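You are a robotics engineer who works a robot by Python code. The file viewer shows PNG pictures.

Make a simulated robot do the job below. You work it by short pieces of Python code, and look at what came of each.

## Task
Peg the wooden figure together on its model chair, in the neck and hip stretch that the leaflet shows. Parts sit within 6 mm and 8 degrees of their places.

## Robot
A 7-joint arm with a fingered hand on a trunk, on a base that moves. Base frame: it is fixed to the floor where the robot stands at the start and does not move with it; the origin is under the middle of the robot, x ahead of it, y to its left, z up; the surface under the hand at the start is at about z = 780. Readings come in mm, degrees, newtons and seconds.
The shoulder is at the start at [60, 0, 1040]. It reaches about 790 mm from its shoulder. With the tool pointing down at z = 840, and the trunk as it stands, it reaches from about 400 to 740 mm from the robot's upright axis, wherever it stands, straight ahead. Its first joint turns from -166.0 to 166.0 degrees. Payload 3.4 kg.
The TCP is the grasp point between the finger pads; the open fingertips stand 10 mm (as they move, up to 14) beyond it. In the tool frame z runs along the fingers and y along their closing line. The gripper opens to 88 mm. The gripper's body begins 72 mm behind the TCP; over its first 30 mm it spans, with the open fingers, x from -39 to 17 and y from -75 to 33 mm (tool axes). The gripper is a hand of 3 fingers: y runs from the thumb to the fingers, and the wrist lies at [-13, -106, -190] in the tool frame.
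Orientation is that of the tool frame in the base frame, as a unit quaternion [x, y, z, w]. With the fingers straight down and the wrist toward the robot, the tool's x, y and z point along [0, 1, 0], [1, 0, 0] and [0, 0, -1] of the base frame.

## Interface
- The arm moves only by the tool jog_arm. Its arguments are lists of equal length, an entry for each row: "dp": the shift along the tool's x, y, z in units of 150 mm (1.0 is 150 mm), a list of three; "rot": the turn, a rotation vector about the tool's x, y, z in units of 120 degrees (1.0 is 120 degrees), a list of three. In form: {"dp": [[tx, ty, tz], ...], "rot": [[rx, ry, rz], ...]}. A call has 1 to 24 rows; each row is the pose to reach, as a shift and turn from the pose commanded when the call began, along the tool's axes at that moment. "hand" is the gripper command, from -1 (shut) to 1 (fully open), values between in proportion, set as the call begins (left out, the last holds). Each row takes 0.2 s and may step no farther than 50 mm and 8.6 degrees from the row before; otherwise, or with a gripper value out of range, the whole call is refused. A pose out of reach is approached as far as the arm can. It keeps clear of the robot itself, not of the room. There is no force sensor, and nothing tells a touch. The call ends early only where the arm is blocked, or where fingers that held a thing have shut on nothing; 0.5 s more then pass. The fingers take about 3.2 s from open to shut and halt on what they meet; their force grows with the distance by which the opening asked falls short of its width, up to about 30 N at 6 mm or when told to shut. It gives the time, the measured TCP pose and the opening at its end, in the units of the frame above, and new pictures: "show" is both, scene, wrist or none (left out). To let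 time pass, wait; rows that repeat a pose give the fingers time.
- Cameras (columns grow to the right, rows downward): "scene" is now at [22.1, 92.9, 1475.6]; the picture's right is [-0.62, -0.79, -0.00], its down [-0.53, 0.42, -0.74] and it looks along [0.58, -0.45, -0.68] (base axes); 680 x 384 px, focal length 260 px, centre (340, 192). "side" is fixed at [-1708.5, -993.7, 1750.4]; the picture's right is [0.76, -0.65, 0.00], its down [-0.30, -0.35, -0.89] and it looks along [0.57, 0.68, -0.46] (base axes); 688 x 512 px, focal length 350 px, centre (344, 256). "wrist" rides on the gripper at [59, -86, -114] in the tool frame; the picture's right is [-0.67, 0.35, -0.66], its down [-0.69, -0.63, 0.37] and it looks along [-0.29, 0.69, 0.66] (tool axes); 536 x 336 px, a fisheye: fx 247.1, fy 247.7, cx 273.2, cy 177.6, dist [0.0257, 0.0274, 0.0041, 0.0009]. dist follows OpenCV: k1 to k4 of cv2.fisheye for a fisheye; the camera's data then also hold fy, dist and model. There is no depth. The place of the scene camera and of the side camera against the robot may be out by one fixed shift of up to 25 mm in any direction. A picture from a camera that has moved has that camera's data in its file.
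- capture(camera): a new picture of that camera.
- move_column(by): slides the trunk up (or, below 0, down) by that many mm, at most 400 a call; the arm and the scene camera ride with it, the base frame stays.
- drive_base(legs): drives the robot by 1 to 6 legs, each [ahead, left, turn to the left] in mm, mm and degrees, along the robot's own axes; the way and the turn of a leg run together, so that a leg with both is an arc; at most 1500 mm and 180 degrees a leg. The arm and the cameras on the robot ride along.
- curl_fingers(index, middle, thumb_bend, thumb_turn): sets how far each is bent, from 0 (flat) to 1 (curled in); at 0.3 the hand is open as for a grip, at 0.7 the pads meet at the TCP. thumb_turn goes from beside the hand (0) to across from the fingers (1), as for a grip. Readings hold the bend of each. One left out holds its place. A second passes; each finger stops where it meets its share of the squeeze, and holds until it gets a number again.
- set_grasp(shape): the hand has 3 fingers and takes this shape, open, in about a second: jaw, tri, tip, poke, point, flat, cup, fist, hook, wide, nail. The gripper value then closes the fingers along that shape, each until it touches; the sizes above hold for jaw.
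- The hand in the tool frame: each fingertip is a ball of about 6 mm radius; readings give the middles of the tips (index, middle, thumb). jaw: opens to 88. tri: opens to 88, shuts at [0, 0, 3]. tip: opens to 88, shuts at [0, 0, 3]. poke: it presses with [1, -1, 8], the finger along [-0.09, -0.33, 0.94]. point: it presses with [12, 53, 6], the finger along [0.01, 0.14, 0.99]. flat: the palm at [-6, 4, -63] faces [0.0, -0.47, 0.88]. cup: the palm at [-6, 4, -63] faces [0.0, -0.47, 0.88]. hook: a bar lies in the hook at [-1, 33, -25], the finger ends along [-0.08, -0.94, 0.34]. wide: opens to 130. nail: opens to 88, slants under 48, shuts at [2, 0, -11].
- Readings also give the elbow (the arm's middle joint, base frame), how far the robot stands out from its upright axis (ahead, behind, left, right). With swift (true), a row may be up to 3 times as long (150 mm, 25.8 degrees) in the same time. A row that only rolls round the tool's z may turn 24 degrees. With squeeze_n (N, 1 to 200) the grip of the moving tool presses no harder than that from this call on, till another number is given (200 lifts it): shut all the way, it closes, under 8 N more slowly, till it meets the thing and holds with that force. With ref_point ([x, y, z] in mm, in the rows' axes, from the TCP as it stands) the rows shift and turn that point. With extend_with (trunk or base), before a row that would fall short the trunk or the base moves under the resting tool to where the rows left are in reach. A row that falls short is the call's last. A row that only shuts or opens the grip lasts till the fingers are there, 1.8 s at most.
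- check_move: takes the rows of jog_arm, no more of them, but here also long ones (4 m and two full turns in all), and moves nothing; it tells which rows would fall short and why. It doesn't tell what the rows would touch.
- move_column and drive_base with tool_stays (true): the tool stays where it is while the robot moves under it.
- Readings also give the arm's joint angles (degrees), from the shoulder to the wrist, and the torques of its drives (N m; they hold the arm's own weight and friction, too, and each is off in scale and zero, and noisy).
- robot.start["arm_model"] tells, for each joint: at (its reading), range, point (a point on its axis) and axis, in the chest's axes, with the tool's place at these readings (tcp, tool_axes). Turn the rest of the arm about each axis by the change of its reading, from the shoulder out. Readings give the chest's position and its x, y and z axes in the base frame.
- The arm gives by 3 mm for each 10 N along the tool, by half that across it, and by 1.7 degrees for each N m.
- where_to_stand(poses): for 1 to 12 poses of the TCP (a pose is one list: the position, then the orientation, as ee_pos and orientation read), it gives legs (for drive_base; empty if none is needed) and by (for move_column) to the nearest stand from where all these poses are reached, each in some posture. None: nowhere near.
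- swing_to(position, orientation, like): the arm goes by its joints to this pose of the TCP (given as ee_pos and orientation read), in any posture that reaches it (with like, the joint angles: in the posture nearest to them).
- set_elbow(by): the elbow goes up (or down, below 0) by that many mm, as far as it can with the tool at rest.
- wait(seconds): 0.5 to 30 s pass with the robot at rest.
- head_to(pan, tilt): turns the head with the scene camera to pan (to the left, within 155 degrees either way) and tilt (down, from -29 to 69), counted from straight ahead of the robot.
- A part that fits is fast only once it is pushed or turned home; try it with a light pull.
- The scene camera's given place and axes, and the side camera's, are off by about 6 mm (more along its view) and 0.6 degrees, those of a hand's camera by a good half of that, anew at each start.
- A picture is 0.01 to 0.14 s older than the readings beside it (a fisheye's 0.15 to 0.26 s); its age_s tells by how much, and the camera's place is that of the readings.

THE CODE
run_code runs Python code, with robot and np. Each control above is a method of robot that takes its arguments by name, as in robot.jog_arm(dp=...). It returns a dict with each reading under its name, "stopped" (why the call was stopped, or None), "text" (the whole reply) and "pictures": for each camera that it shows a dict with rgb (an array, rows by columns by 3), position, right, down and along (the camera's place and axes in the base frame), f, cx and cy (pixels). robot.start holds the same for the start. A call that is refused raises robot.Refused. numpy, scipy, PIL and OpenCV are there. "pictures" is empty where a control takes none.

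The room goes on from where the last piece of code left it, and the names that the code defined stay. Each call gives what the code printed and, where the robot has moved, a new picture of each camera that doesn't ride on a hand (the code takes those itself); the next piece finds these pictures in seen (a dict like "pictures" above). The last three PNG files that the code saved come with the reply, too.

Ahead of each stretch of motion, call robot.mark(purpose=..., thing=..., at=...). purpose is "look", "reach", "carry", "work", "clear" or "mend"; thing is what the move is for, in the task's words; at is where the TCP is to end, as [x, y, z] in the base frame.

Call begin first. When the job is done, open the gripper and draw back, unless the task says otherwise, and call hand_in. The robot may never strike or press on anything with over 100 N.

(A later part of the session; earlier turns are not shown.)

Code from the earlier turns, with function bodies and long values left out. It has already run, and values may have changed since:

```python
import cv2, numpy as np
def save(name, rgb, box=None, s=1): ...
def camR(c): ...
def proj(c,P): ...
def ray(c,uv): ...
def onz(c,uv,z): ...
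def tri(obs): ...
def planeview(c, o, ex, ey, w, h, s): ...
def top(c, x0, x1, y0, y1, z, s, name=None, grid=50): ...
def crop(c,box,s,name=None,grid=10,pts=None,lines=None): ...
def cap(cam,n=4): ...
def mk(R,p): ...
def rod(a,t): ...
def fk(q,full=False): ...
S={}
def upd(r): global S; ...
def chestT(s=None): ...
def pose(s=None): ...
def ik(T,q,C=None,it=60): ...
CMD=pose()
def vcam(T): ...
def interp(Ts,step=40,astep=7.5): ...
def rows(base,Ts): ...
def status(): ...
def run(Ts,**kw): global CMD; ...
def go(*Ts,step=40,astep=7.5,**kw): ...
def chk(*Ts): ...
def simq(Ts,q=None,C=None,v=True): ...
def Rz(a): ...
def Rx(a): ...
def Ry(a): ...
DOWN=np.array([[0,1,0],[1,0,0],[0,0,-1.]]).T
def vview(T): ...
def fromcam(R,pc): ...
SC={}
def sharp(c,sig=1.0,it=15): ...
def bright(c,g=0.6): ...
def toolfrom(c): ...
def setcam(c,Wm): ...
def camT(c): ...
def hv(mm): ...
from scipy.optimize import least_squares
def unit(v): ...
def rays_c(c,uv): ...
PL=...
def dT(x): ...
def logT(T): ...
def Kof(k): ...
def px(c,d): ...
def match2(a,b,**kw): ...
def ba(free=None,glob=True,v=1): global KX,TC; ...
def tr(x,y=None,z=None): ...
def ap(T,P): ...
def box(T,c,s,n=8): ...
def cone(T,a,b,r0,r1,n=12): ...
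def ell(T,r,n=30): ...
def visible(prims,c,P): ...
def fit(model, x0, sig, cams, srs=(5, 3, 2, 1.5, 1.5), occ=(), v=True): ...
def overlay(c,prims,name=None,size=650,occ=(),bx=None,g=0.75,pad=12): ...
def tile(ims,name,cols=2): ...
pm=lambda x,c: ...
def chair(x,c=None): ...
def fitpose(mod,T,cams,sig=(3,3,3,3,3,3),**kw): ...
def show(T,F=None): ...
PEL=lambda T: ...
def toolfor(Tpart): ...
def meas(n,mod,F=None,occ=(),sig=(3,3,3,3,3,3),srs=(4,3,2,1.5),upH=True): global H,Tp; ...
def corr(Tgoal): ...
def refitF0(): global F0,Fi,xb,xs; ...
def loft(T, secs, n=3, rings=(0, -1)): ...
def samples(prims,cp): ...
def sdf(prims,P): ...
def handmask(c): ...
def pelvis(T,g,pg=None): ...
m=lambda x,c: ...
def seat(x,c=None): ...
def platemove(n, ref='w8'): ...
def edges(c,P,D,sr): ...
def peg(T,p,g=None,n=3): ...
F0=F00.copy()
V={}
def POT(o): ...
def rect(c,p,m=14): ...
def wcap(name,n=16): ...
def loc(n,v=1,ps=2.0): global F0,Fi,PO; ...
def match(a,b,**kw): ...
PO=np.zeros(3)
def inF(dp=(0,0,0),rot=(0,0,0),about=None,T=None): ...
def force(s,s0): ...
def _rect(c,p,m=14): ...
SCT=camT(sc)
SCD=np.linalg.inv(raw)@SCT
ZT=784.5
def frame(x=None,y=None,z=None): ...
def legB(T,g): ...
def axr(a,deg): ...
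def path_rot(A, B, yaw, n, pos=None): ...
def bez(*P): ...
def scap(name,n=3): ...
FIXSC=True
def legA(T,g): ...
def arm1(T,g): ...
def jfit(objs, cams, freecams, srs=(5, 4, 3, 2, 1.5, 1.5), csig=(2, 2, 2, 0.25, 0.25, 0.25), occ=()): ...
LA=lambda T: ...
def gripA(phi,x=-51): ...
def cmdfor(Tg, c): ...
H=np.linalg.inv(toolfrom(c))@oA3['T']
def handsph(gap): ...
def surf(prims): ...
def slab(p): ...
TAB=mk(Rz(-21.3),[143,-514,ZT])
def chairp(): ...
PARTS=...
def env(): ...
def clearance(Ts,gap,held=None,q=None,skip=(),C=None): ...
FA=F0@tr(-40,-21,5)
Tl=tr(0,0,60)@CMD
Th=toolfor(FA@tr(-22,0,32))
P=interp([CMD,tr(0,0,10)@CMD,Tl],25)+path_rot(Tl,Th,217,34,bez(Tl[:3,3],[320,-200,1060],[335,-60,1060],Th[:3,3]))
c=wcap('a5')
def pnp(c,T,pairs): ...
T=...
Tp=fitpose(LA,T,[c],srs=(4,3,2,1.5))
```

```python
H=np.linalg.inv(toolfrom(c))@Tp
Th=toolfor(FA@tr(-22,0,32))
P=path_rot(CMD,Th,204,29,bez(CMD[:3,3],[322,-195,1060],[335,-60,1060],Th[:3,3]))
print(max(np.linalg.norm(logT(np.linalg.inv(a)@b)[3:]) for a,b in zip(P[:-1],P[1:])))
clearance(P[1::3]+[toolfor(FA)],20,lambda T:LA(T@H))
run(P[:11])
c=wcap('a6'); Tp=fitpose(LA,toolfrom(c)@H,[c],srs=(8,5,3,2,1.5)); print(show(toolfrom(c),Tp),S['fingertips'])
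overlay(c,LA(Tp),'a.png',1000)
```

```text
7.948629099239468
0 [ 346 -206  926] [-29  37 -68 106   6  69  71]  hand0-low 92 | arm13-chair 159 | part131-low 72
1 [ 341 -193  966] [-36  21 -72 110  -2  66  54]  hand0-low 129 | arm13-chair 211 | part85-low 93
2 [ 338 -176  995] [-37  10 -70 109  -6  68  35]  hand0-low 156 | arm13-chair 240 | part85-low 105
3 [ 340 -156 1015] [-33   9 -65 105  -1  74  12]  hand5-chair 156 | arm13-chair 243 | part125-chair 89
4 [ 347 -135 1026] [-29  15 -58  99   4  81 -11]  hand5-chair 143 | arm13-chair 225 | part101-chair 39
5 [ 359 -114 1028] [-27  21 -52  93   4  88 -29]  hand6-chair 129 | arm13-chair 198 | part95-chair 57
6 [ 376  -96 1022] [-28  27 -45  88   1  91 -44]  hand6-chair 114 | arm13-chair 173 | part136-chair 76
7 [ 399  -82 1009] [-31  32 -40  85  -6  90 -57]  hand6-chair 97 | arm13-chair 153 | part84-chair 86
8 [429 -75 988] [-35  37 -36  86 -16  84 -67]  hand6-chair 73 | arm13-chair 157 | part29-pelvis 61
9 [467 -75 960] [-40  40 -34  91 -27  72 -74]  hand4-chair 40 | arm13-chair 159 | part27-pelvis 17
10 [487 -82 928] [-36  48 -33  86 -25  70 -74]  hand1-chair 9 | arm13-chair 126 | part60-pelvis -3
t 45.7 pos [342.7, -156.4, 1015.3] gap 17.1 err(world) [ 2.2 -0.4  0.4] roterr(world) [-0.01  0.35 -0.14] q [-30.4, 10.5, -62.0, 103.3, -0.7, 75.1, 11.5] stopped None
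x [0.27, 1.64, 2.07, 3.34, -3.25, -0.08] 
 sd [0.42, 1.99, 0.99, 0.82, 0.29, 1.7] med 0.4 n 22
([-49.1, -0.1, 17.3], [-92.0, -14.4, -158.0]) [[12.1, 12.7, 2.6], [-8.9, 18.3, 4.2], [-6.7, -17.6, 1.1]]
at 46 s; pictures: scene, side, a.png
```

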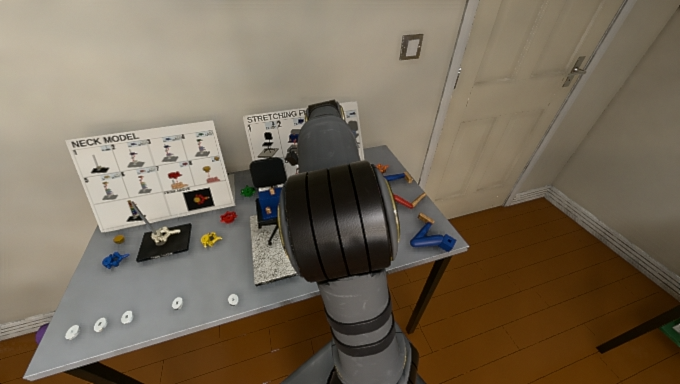

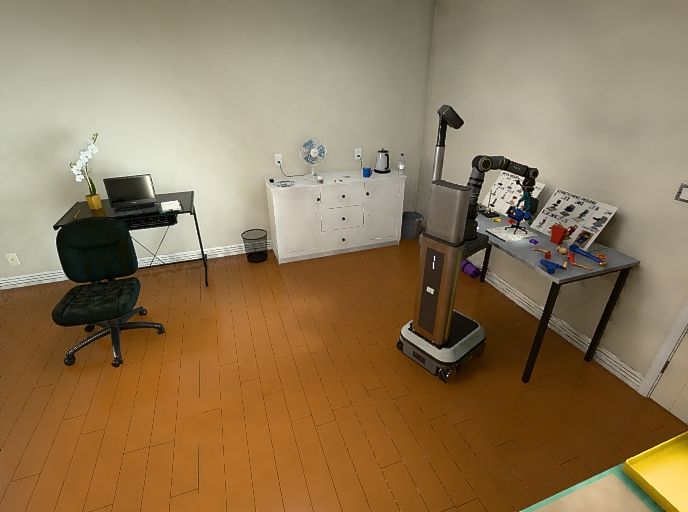

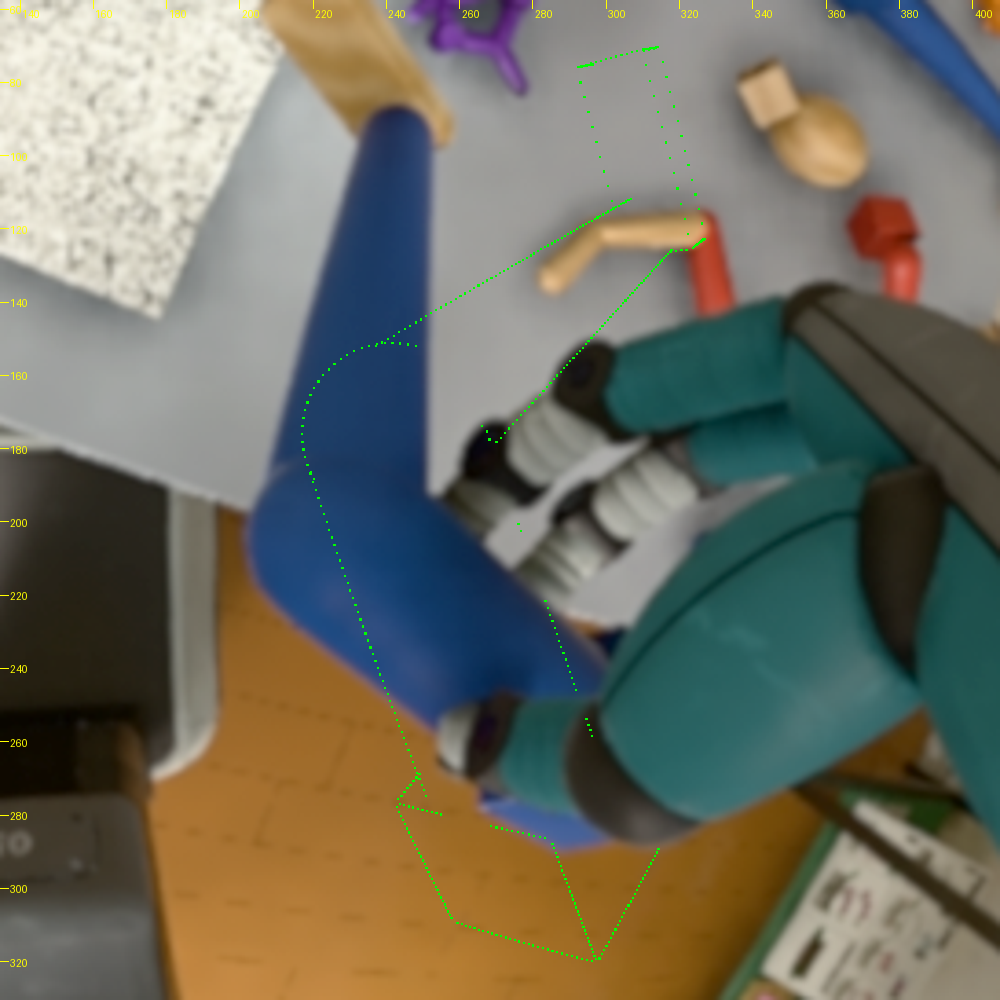

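```python
robot.mark(purpose='mend',thing='grip on the bent leg',at=CMD[:3,3].tolist())
run([CMD,CMD,CMD],squeeze_n=11); print(S['fingertips'],S['bend'])
c=wcap('a7')
crop(bright(c,.75),(150,20,400,336),3.5,'a.png',grid=20)
```

```text
STOPPED t: 46.8
ee_pos: [342.6, -156.4, 1015.5]
orientation: [0.874, 0.35, -0.209, -0.264]
finger_gap: 4.7
shape: jaw
bend: [0.68, 0.69, 0.68, 1.0]
fingertips: [[4.7, 7.8, 2.6], [-9.0, 6.6, 2.9], [-0.9, -8.7, 2.2]]
joint angles: [-30.4, 10.4, -62.0, 103.3, -0.7, 75.1, 11.6]
joint torques: [0.42, -3.21, -1.03, -7.11, -0.07, 0.06, -0.04]
elbow: [130.7, 4.5, 1295.2]
joints allow a turn about the tool's z of: [90.0, -110.0]
trunk travel left (down, up): [-513.0, 77.0]
robot x, y, heading: [3.2, 0.0, 0.2]
stands out: [438.0, 245.0, 237.0, 237.0]
chest position: [-0.2, 1.5, 1040.1]
chest axes: [[1.0, 0.0, 0.0004], [0.0, 1.0, -0.0003], [-0.0004, 0.0003, 1.0]]
head pan, tilt: [-38.2, 42.7]
stopped in row 3: the held thing left the tool; the commanded pose is now the measured one
[[4.7, 7.8, 2.6], [-9.0, 6.6, 2.9], [-0.9, -8.7, 2.2]] [0.68, 0.69, 0.68, 1.0]
at 48 s; pictures: scene, side, a.png
```

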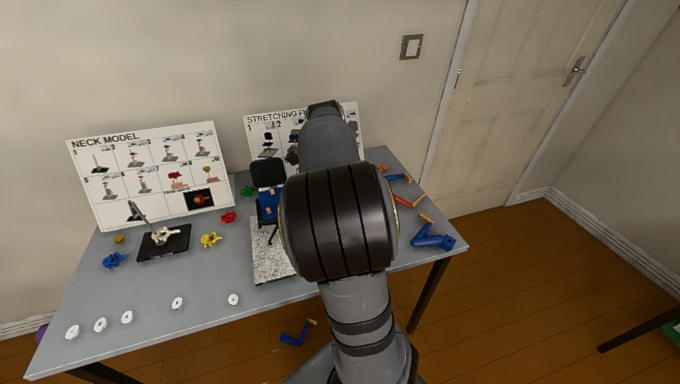

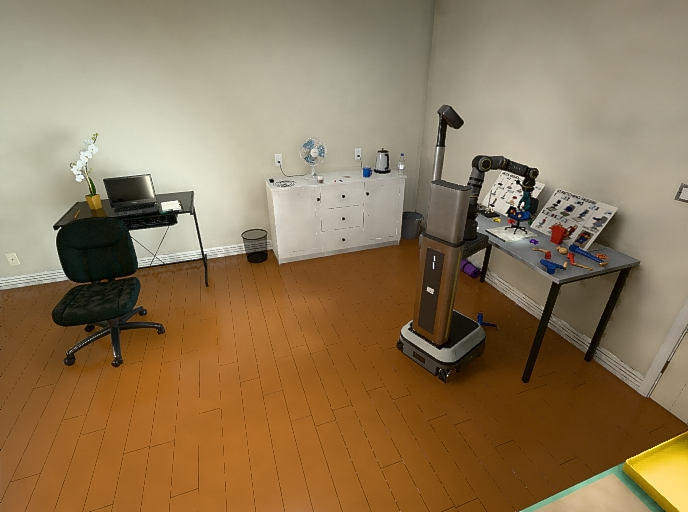

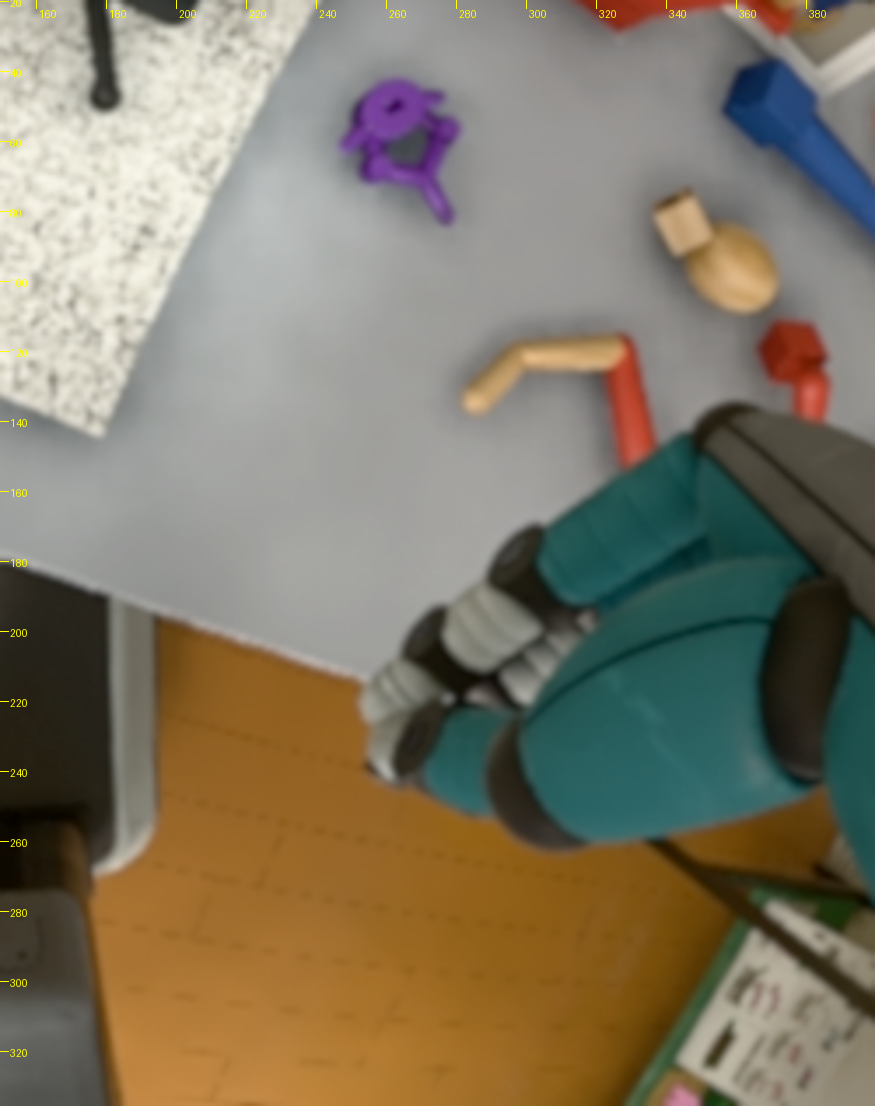

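```python
sf=scap('f0'); sdf0=cap('side',2)
for nm,uv in [('block',(284,338)),('knee',(299,343)),('ankle',(308,323)),('toe',(317,323))]: print(nm,onz(sf,uv,15),ap(np.linalg.inv(TAB),onz(sf,uv,15)))
tile([crop(bright(sf,.5),(270,305,325,360),11.8),crop(bright(sdf0,.5),(465,300,505,340),16.2),top(bright(sf,.5),350,700,-250,100,15,1.85),crop(bright(sdf0,.7),(390,150,650,410),2.5,grid=20)],'a.png')
c=V['a6']
T=pnp(c,toolfrom(c)@H,[((-84.6,0,17),(227,206)),((-90,0,-97),(243,96)),((-17,-17,32),(265,277)),((17,-17,32),(288,290)),((-82,9,-103),(257,95))])
T=fitpose(LA,T,[c],srs=(8,5,4,3,2,1.5),sig=[6]*6); print(show(toolfrom(c),T),ap(np.linalg.inv(T)@toolfrom(c),c['S']['fingertips']))
overlay(c,LA(T),'b.png',800)
```

```text
block [564.42   27.221  15.   ] [ 196.034  657.332 -769.5  ]
knee [497.151 -20.97   15.   ] [ 150.866  587.997 -769.5  ]
ankle [ 550.339 -109.351   15.   ] [ 232.525  524.975 -769.5  ]
toe [ 520.761 -147.033   15.   ] [ 218.655  479.122 -769.5  ]
pnp res [-0.2 -0.1  0.   0.   0.6  0.4 -0.5 -0.3  0.1  0. ]
x [-2.31, 0.76, 1.13, -0.21, 0.16, -1.15] 
 sd [0.14, 0.25, 0.16, 0.09, 0.08, 0.15] med 0.21 n 109
([-53.7, 0.6, 15.4], [-101.2, 17.4, -165.0]) [[-61.062  -1.439  -0.623]
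 [-39.9     3.717   0.119]
 [-51.262  -3.388  33.64 ]]
at 48 s; pictures: a.png, b.png
```

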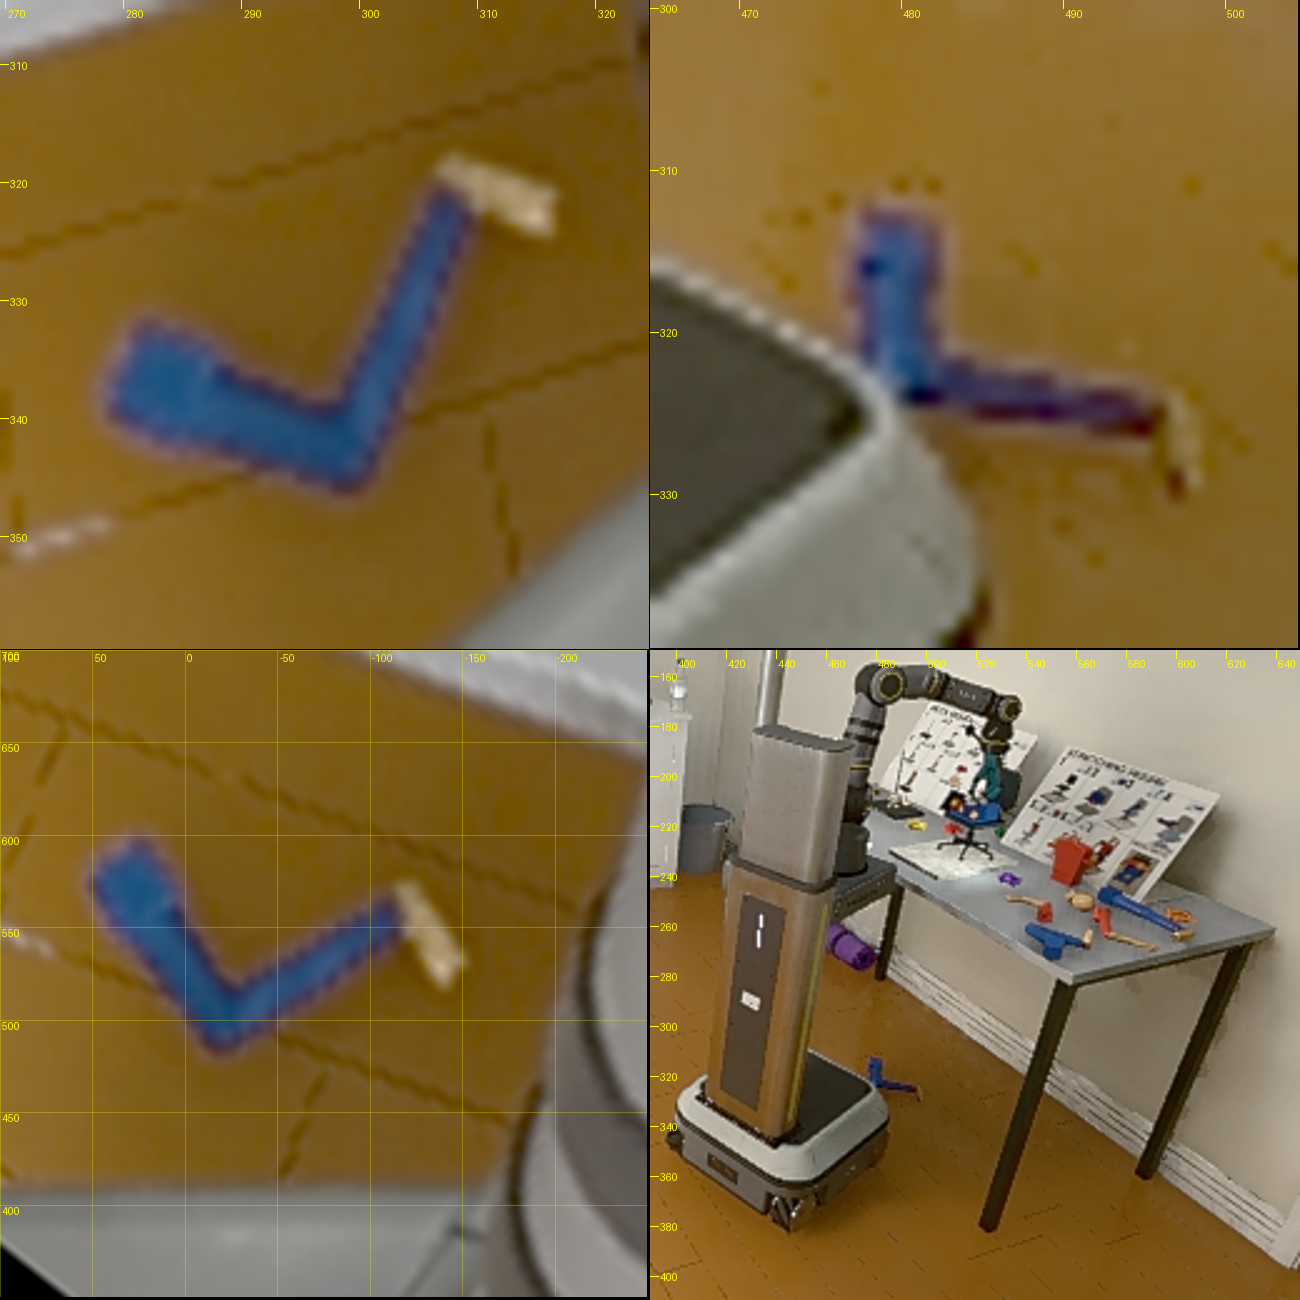

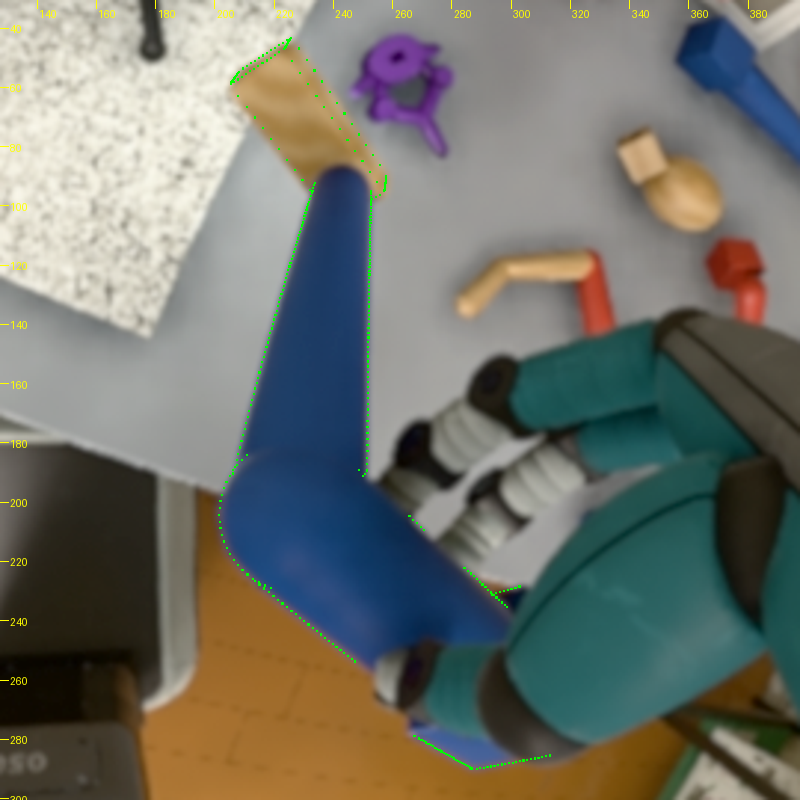

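```python
print(V['a6']['S']['joint torques'],S['joint torques'])
TF=mk(frame(x=[.85,.53,0],z=[-.53,.85,0]),[580,11,16.5])
TF=fitpose(LA,TF,[sf],sig=(8,.3,8,1,5,1.5),srs=(3,2,1.5,1.5)); print(show(TF))
G=mk(frame(y=[0,0,-1.],z=[0,1.,0]),[-53,0,17])
Tg=TF@G; print(show(Tg))
PARTS['base']=lambda:[box(np.eye(4),[0,0,130],[480,480,260],0)]
PARTS['col']=lambda:[box(np.eye(4),[-120,0,600],[170,260,1200],0)]
Tw=mk(Rz(-25)@DOWN,[265,300,900])
P1=path_rot(CMD,Tw,-65,17,bez(CMD[:3,3],[400,100,1010],[280,280,980],Tw[:3,3]))
print(max(np.linalg.norm(logT(np.linalg.inv(a)@b)[3:]) for a,b in zip(P1[:-1],P1[1:])),max(np.linalg.norm(logT(np.linalg.inv(a)@b)[:3]) for a,b in zip([CMD]+P1[:-1],P1)))
q=clearance(P1,50)
C2=tr(0,0,-505)@chestT(); Tw2=tr(0,0,-505)@Tw; Tpre=Tg@tr(0,0,-70)
P2=path_rot(Tw2,Tpre,-33,16,bez(Tw2[:3,3],[470,200,380],Tpre[:3,3]))
clearance(P2+[Tg],50,q=q,C=C2);
```

```text
[0.89, -2.95, -1.0, -7.87, -0.01, 0.12, -0.06] [0.42, -3.21, -1.03, -7.11, -0.07, 0.06, -0.04]
x [-0.47, 0.01, 4.33, 0.6, -2.75, -1.19] 
 sd [0.4, 0.3, 0.34, 0.76, 0.37, 1.14] med 0.16 n 168
([577.3, 14.4, 16.5], [-89.4, -1.2, 34.7])
([524.1, -1.8, 15.5], [-179.4, -1.2, 34.7])
2.745028772439239 45.23054323193557
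0 [ 351 -112 1014] [-40   3 -61 108  -6  73  22]  hand5-chair 135 | arm0-col 40
1 [ 356  -69 1012] [-46  -4 -58 112 -11  72  33]  hand5-chair 134 | arm0-col 40
2 [ 358  -28 1010] [-50  -9 -52 115 -14  70  42]  hand5-chair 143 | arm0-col 40
3 [ 357   11 1007] [-52 -12 -47 118 -16  68  51]  hand5-chair 153 | arm0-col 40
4 [ 354   48 1004] [-54 -13 -41 121 -17  66  58]  hand5-chair 165 | arm3-col 39
5 [349  83 999] [-56 -14 -36 123 -19  64  65]  hand6-chair 179 | arm3-col 39
6 [343 116 994] [-58 -13 -31 124 -20  62  72]  hand0-table 188 | arm3-col 39
7 [335 146 989] [-60 -12 -27 125 -22  60  79]  hand0-table 186 | arm0-col 40
8 [327 174 982] [-62 -10 -23 126 -23  59  86]  hand0-table 185 | arm0-col 40
9 [317 200 975] [-64  -8 -19 126 -25  58  92]  hand0-table 185 | arm0-col 40
10 [308 223 967] [-67  -5 -15 125 -28  57  98]  hand0-table 185 | arm0-col 40
11 [298 243 958] [-69  -2 -12 124 -30  57 104]  hand0-table 186 | arm0-col 40
12 [289 260 948] [-71   1 -10 123 -33  57 109]  hand0-table 187 | arm0-col 40
13 [281 275 938] [-73   5  -8 122 -35  58 114]  hand0-table 187 | arm0-col 40
14 [274 286 926] [-75   8  -7 121 -38  58 118]  hand0-table 187 | arm0-col 40
15 [269 295 914] [-76  12  -6 120 -40  59 121]  hand4-table 185 | arm0-col 40
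16 [265 300 900] [-78  15  -5 119 -42  59 124]  hand4-table 181 | arm0-col 40
0 [290 287 392] [-75  16  -7 119 -43  57 123]  hand2-base 138 | arm0-col 40
1 [314 273 387] [-72  17  -9 119 -44  55 121]  hand2-base 134 | arm0-col 40
2 [337 259 380] [-70  18 -11 119 -44  52 120]  hand2-base 133 | arm0-col 40
3 [358 244 370] [-67  20 -13 119 -45  49 120]  hand2-base 136 | arm0-col 40
4 [378 227 358] [-65  22 -15 118 -46  46 120]  hand2-base 141 | arm0-col 40
5 [397 210 344] [-62  25 -17 118 -46  43 120]  hand2-base 148 | arm0-col 40
6 [415 193 328] [-59  29 -18 117 -47  40 120]  hand2-base 157 | arm0-col 40
7 [432 174 310] [-57  33 -20 116 -47  36 121]  hand2-base 167 | arm0-col 40
8 [448 155 290] [-54  37 -21 114 -48  33 122]  hand16-base 175 | arm0-col 40
9 [462 135 267] [-52  42 -22 112 -48  29 123]  hand16-base 171 | arm0-col 40
10 [475 114 242] [-49  48 -23 109 -49  26 124]  hand16-base 168 | arm0-col 40
11 [487  92 215] [-46  54 -24 106 -49  22 126]  hand16-base 167 | arm0-col 40
12 [498  69 186] [-43  60 -25 102 -49  20 128]  hand18-base 162 | arm0-col 40
13 [508  46 155] [-40  67 -25  97 -48  17 129]  hand18-base 158 | arm0-col 40
14 [516  22 121] [-36  75 -26  91 -48  16 130]  hand18-base 157 | arm0-col 40
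15 [523  -3  86] [-32  82 -25  83 -47  15 131]  hand18-base 160 | arm0-col 40
16 [524  -2  16] [-28  97 -23  66 -46  18 132]  hand18-base 160 | arm0-col 40
at 48 s; pictures: none, as the robot has not moved
```

```python
PARTS.pop('col')
Tw=mk(Rz(-35)@DOWN,[285,285,900])
P1=path_rot(CMD,Tw,0,17,bez(CMD[:3,3],[400,100,1010],[290,270,980],Tw[:3,3])); chk(*P1)
robot.mark(purpose='mend',thing='bent leg that fell to the floor',at=Tg[:3,3].tolist())
run(P1,hand=hv(58))
print(S['elbow'],S['stands out'])
def column(by):
    global CMD
    r=upd(robot.move_column(by=by)); CMD=tr(0,0,by)@CMD; status(); print(r['chest position'],r['trunk travel left (down, up)'],r['elbow']); return r
if not S['stopped']: r=column(-400)
```

```text
every row is in reach
fingertips at the last pose, as now bent (base frame): [[291.0, 287.0, 898.0], [282.0, 276.0, 898.0], [282.0, 288.0, 899.0]]
t 51.8 pos [284.7, 285.1, 899.7] gap 57.9 err(world) [-0.3  0.1 -0.3] roterr(world) [-0.16  0.31 -0.08] q [-79.9, 17.5, -12.5, 116.1, -36.9, 61.8, 124.9] stopped None
[86.6, 104.8, 1280.4] [332.0, 245.0, 412.0, 237.0]
t 57.2 pos [284.3, 284.1, 499.7] gap 57.9 err(world) [-0.7 -0.9 -0.3] roterr(world) [-0.16  0.31 -0.08] q [-80.0, 17.5, -12.5, 116.0, -36.8, 61.8, 124.9] stopped None
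[0.3, 0.7, 640.2] [-113.0, 477.0] [89.2, 108.3, 879.3]
at 57 s; pictures: scene, side
```

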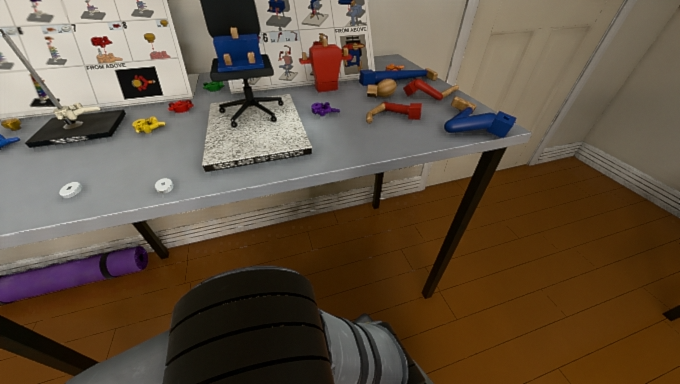

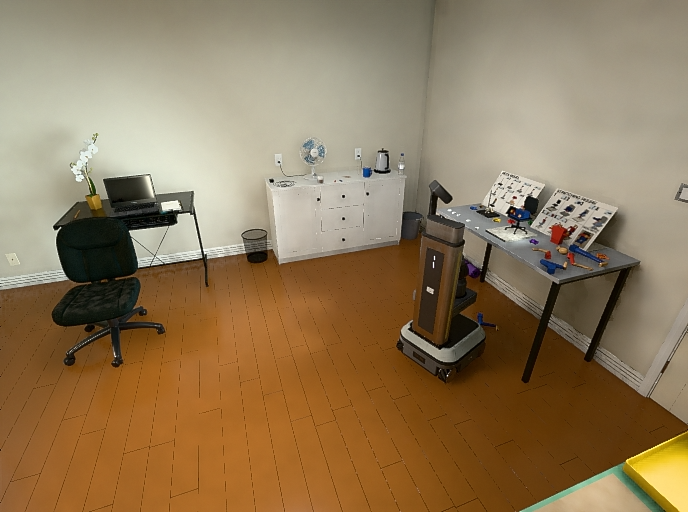

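```python
def scap(name,n=3):
    c=cap('scene',n); c['T']=pose(); c['S']={k:v for k,v in S.items() if k!='pictures'}; c['raw']=camT(c); c['name']=name; c['po']=PO.copy(); SC[name]=c; setcam(c,tr(0,0,COL)@SCT if FIXSC else camT(c)@SCD); return c
COL=-400; sl1=scap('low1')
r=column(-100); COL=-500; sl2=scap('low2')
Tpre=Tg@tr(0,0,-65)
P2=path_rot(CMD,Tpre,0,15,bez(CMD[:3,3],[470,180,340],Tpre[:3,3])); chk(*(P2+[Tg]))
run(P2)
f1=wcap('f1')
crop(f1,(0,0,536,336),2.5,'a.png',grid=20)
crop(bright(sl1,.7),(290,20,530,150),5.5,'b.png'); crop(bright(sl2,.7),(170,0,540,130),3.7,'c.png')
```

```text
t 59.0 pos [284.3, 283.9, 400.9] gap 57.9 err(world) [-0.7 -1.1  0.9] roterr(world) [-0.    0.26 -0.08] q [-80.1, 17.2, -12.6, 116.2, -36.8, 61.9, 124.9] stopped None
[-0.6, 0.1, 538.3] [-13.0, 577.0] [86.8, 107.6, 776.2]
every row is in reach
fingertips at the last pose, as now bent (base frame): [[546.0, -26.0, 11.0], [536.0, -35.0, 11.0], [503.0, 28.0, 12.0]]
t 62.6 pos [522.1, -4.6, 79.1] gap 57.9 err(world) [-1.2 -1.5 -1.4] roterr(world) [ 0.17 -0.12 -0.  ] q [-33.6, 85.4, -27.8, 81.5, -39.2, 13.5, 125.9] stopped None
at 63 s; pictures: scene, side, a.png, b.png, c.png
```

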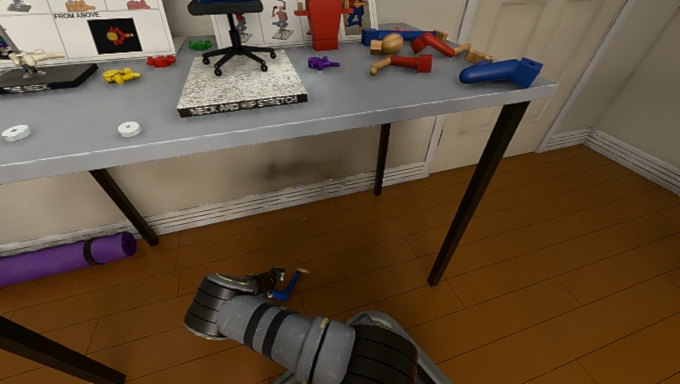

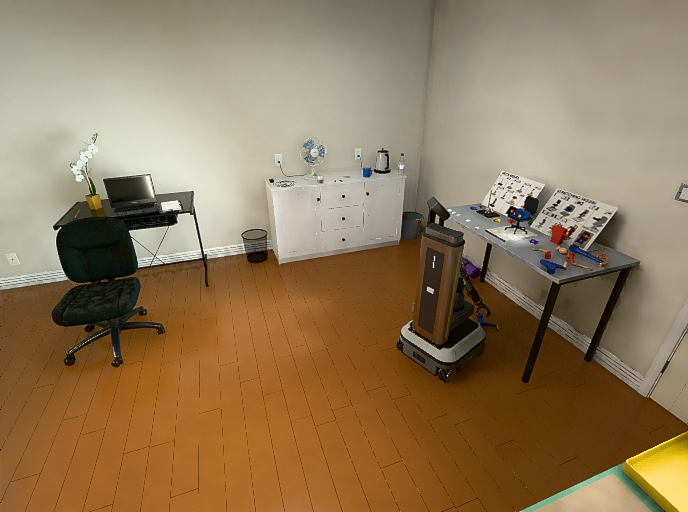

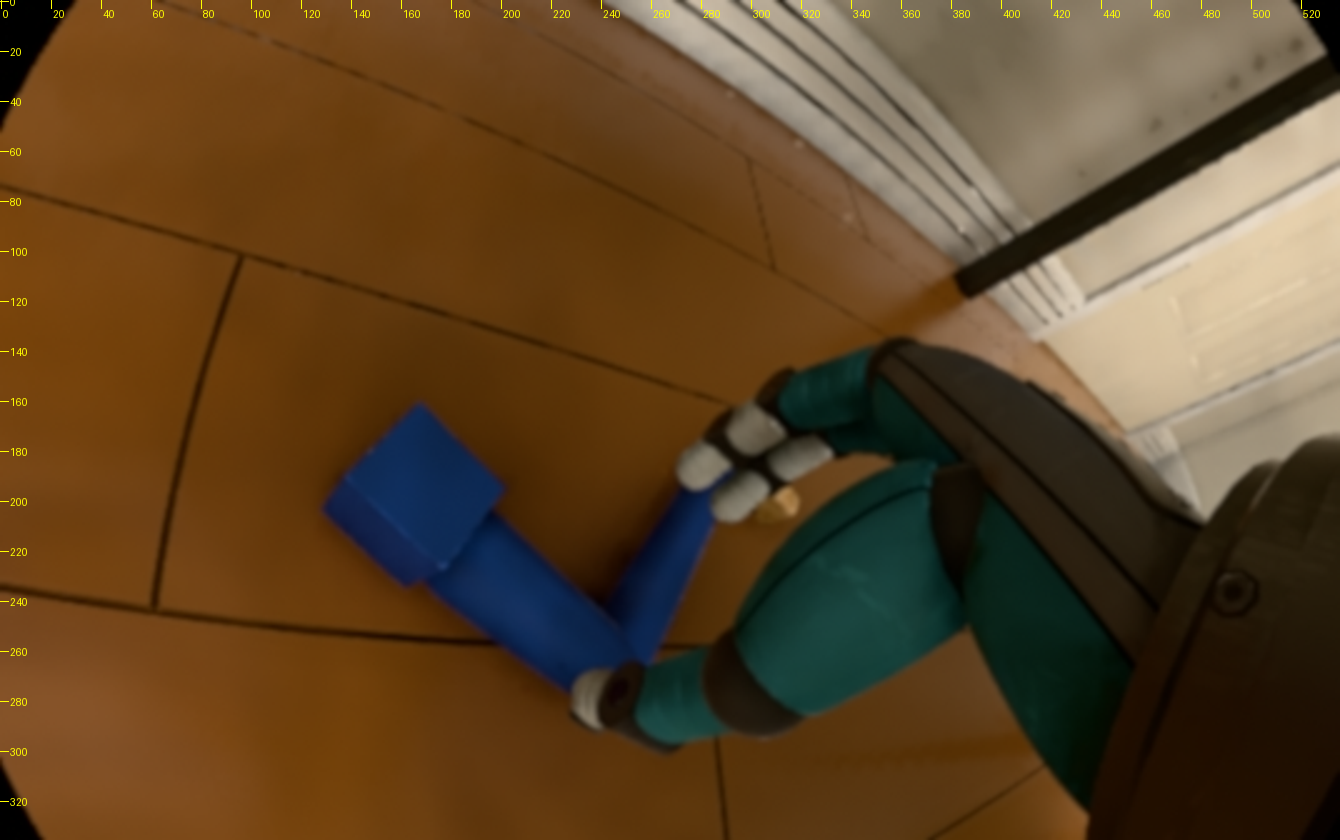

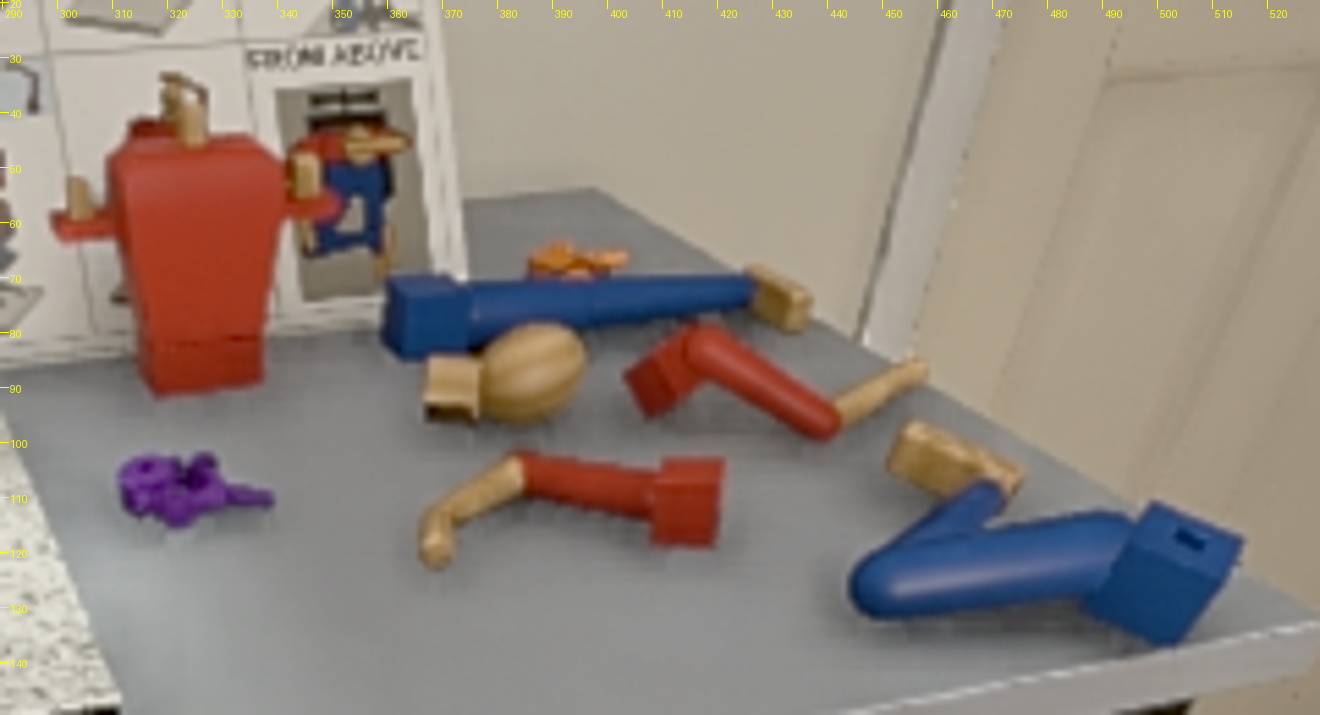

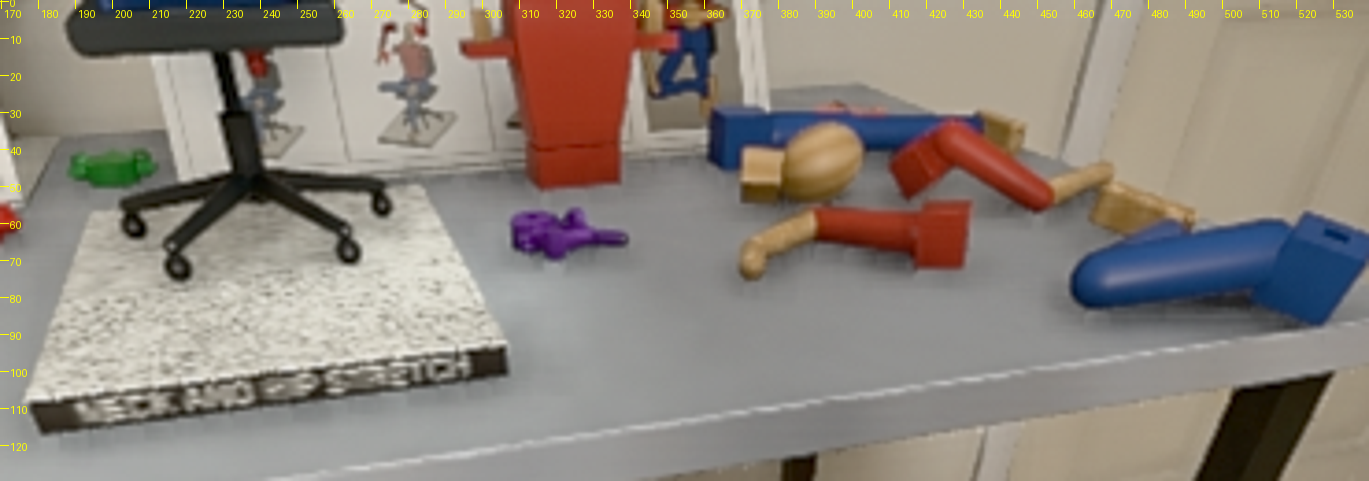

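```python
T=pnp(f1,TF,[((17.6,-16.7,0),(167,160)),((-17.6,-16.7,0),(202,194)),((17.6,-16.7,32),(136,189)),((-17.6,-16.7,32),(176,226)),((17.6,16.7,32),(129,202)),((-17.6,16.7,32),(163,234)),((-90,0,-97),(287,185))])
TF1=fitpose(LA,T,[f1],srs=(8,5,3,2,1.5,1.5),sig=[6]*6); print(show(TF1))
overlay(f1,LA(TF1),'a.png',800)
```

```text
pnp res [ 0.1  0.2 -1.  -0.1  1.9  0.1  0.4 -0.5 -0.9  0.9 -1.6 -0.2  1.  -0.3]
x [0.43, -4.93, 2.44, -1.02, -1.44, -1.31] 
 sd [0.07, 0.39, 0.18, 0.27, 0.12, 0.21] med 0.24 n 126
([574.5, 15.6, 26.8], [-90.2, -3.7, 35.8])
at 63 s; pictures: a.png
```

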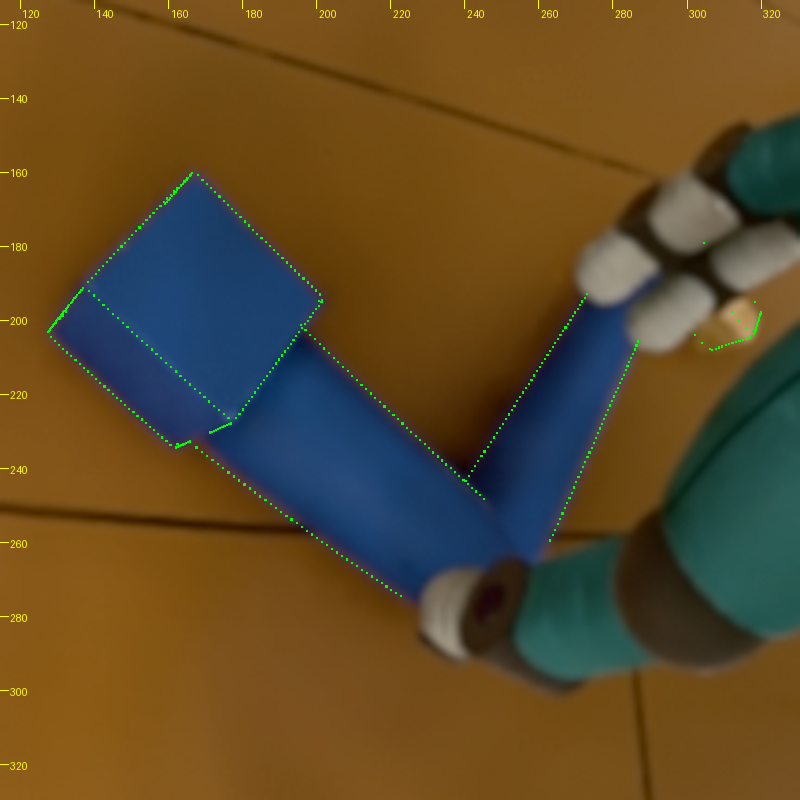

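```python
Tg=mk(frame(x=[np.cos(np.radians(35.5)),np.sin(np.radians(35.5)),0.044],z=[0,0,-1.]),(TF1@G)[:3,3])@tr(0,2,0); Tg[2,3]=12; print(show(Tg))
go(tr(0,0,14)@Tg,step=20)
f2=wcap('f2')
tile([crop(bright(f1,.6),(40,85,340,275),2.2,grid=20),crop(bright(f2,.6),(40,30,400,275),1.83,grid=20),top(bright(f1,.6),440,720,-140,140,0,2.3),top(bright(f2,.6),440,720,-140,140,0,2.3)],'a.png')
TF2=fitpose(LA,tr(0,0,-3)@TF1,[f2],srs=(8,5,3,2,1.5,1.5),sig=[6]*6); print(show(TF2))
TF3=fitpose(LA,TF2,[f1,f2],srs=(3,2,1.5,1.5),sig=[6]*6); print(show(TF3))
overlay(f2,LA(TF2),'b.png',800)
```

```text
([522.8, -3.1, 12.0], [180.0, -2.5, 35.5])
t 63.7 pos [521.9, -4.2, 25.0] gap 57.9 err(world) [-0.9 -1.1 -1. ] roterr(world) [-0.    0.11  0.03] q [-33.8, 97.5, -29.5, 70.5, -36.8, 12.8, 129.6] stopped None
x [-0.52, 1.36, -1.25, 1.16, 1.29, 0.86] 
 sd [0.08, 0.25, 0.16, 0.25, 0.15, 0.19] med 0.12 n 74
([574.9, 14.4, 22.4], [-89.0, -2.9, 34.5])
x [0.21, -0.77, 0.05, -0.31, -0.77, 0.96] 
 sd [0.06, 0.3, 0.15, 0.21, 0.09, 0.17] med 0.4 n 190
([575.0, 14.5, 23.2], [-89.3, -1.9, 35.3])
at 64 s; pictures: scene, side, a.png, b.png
```

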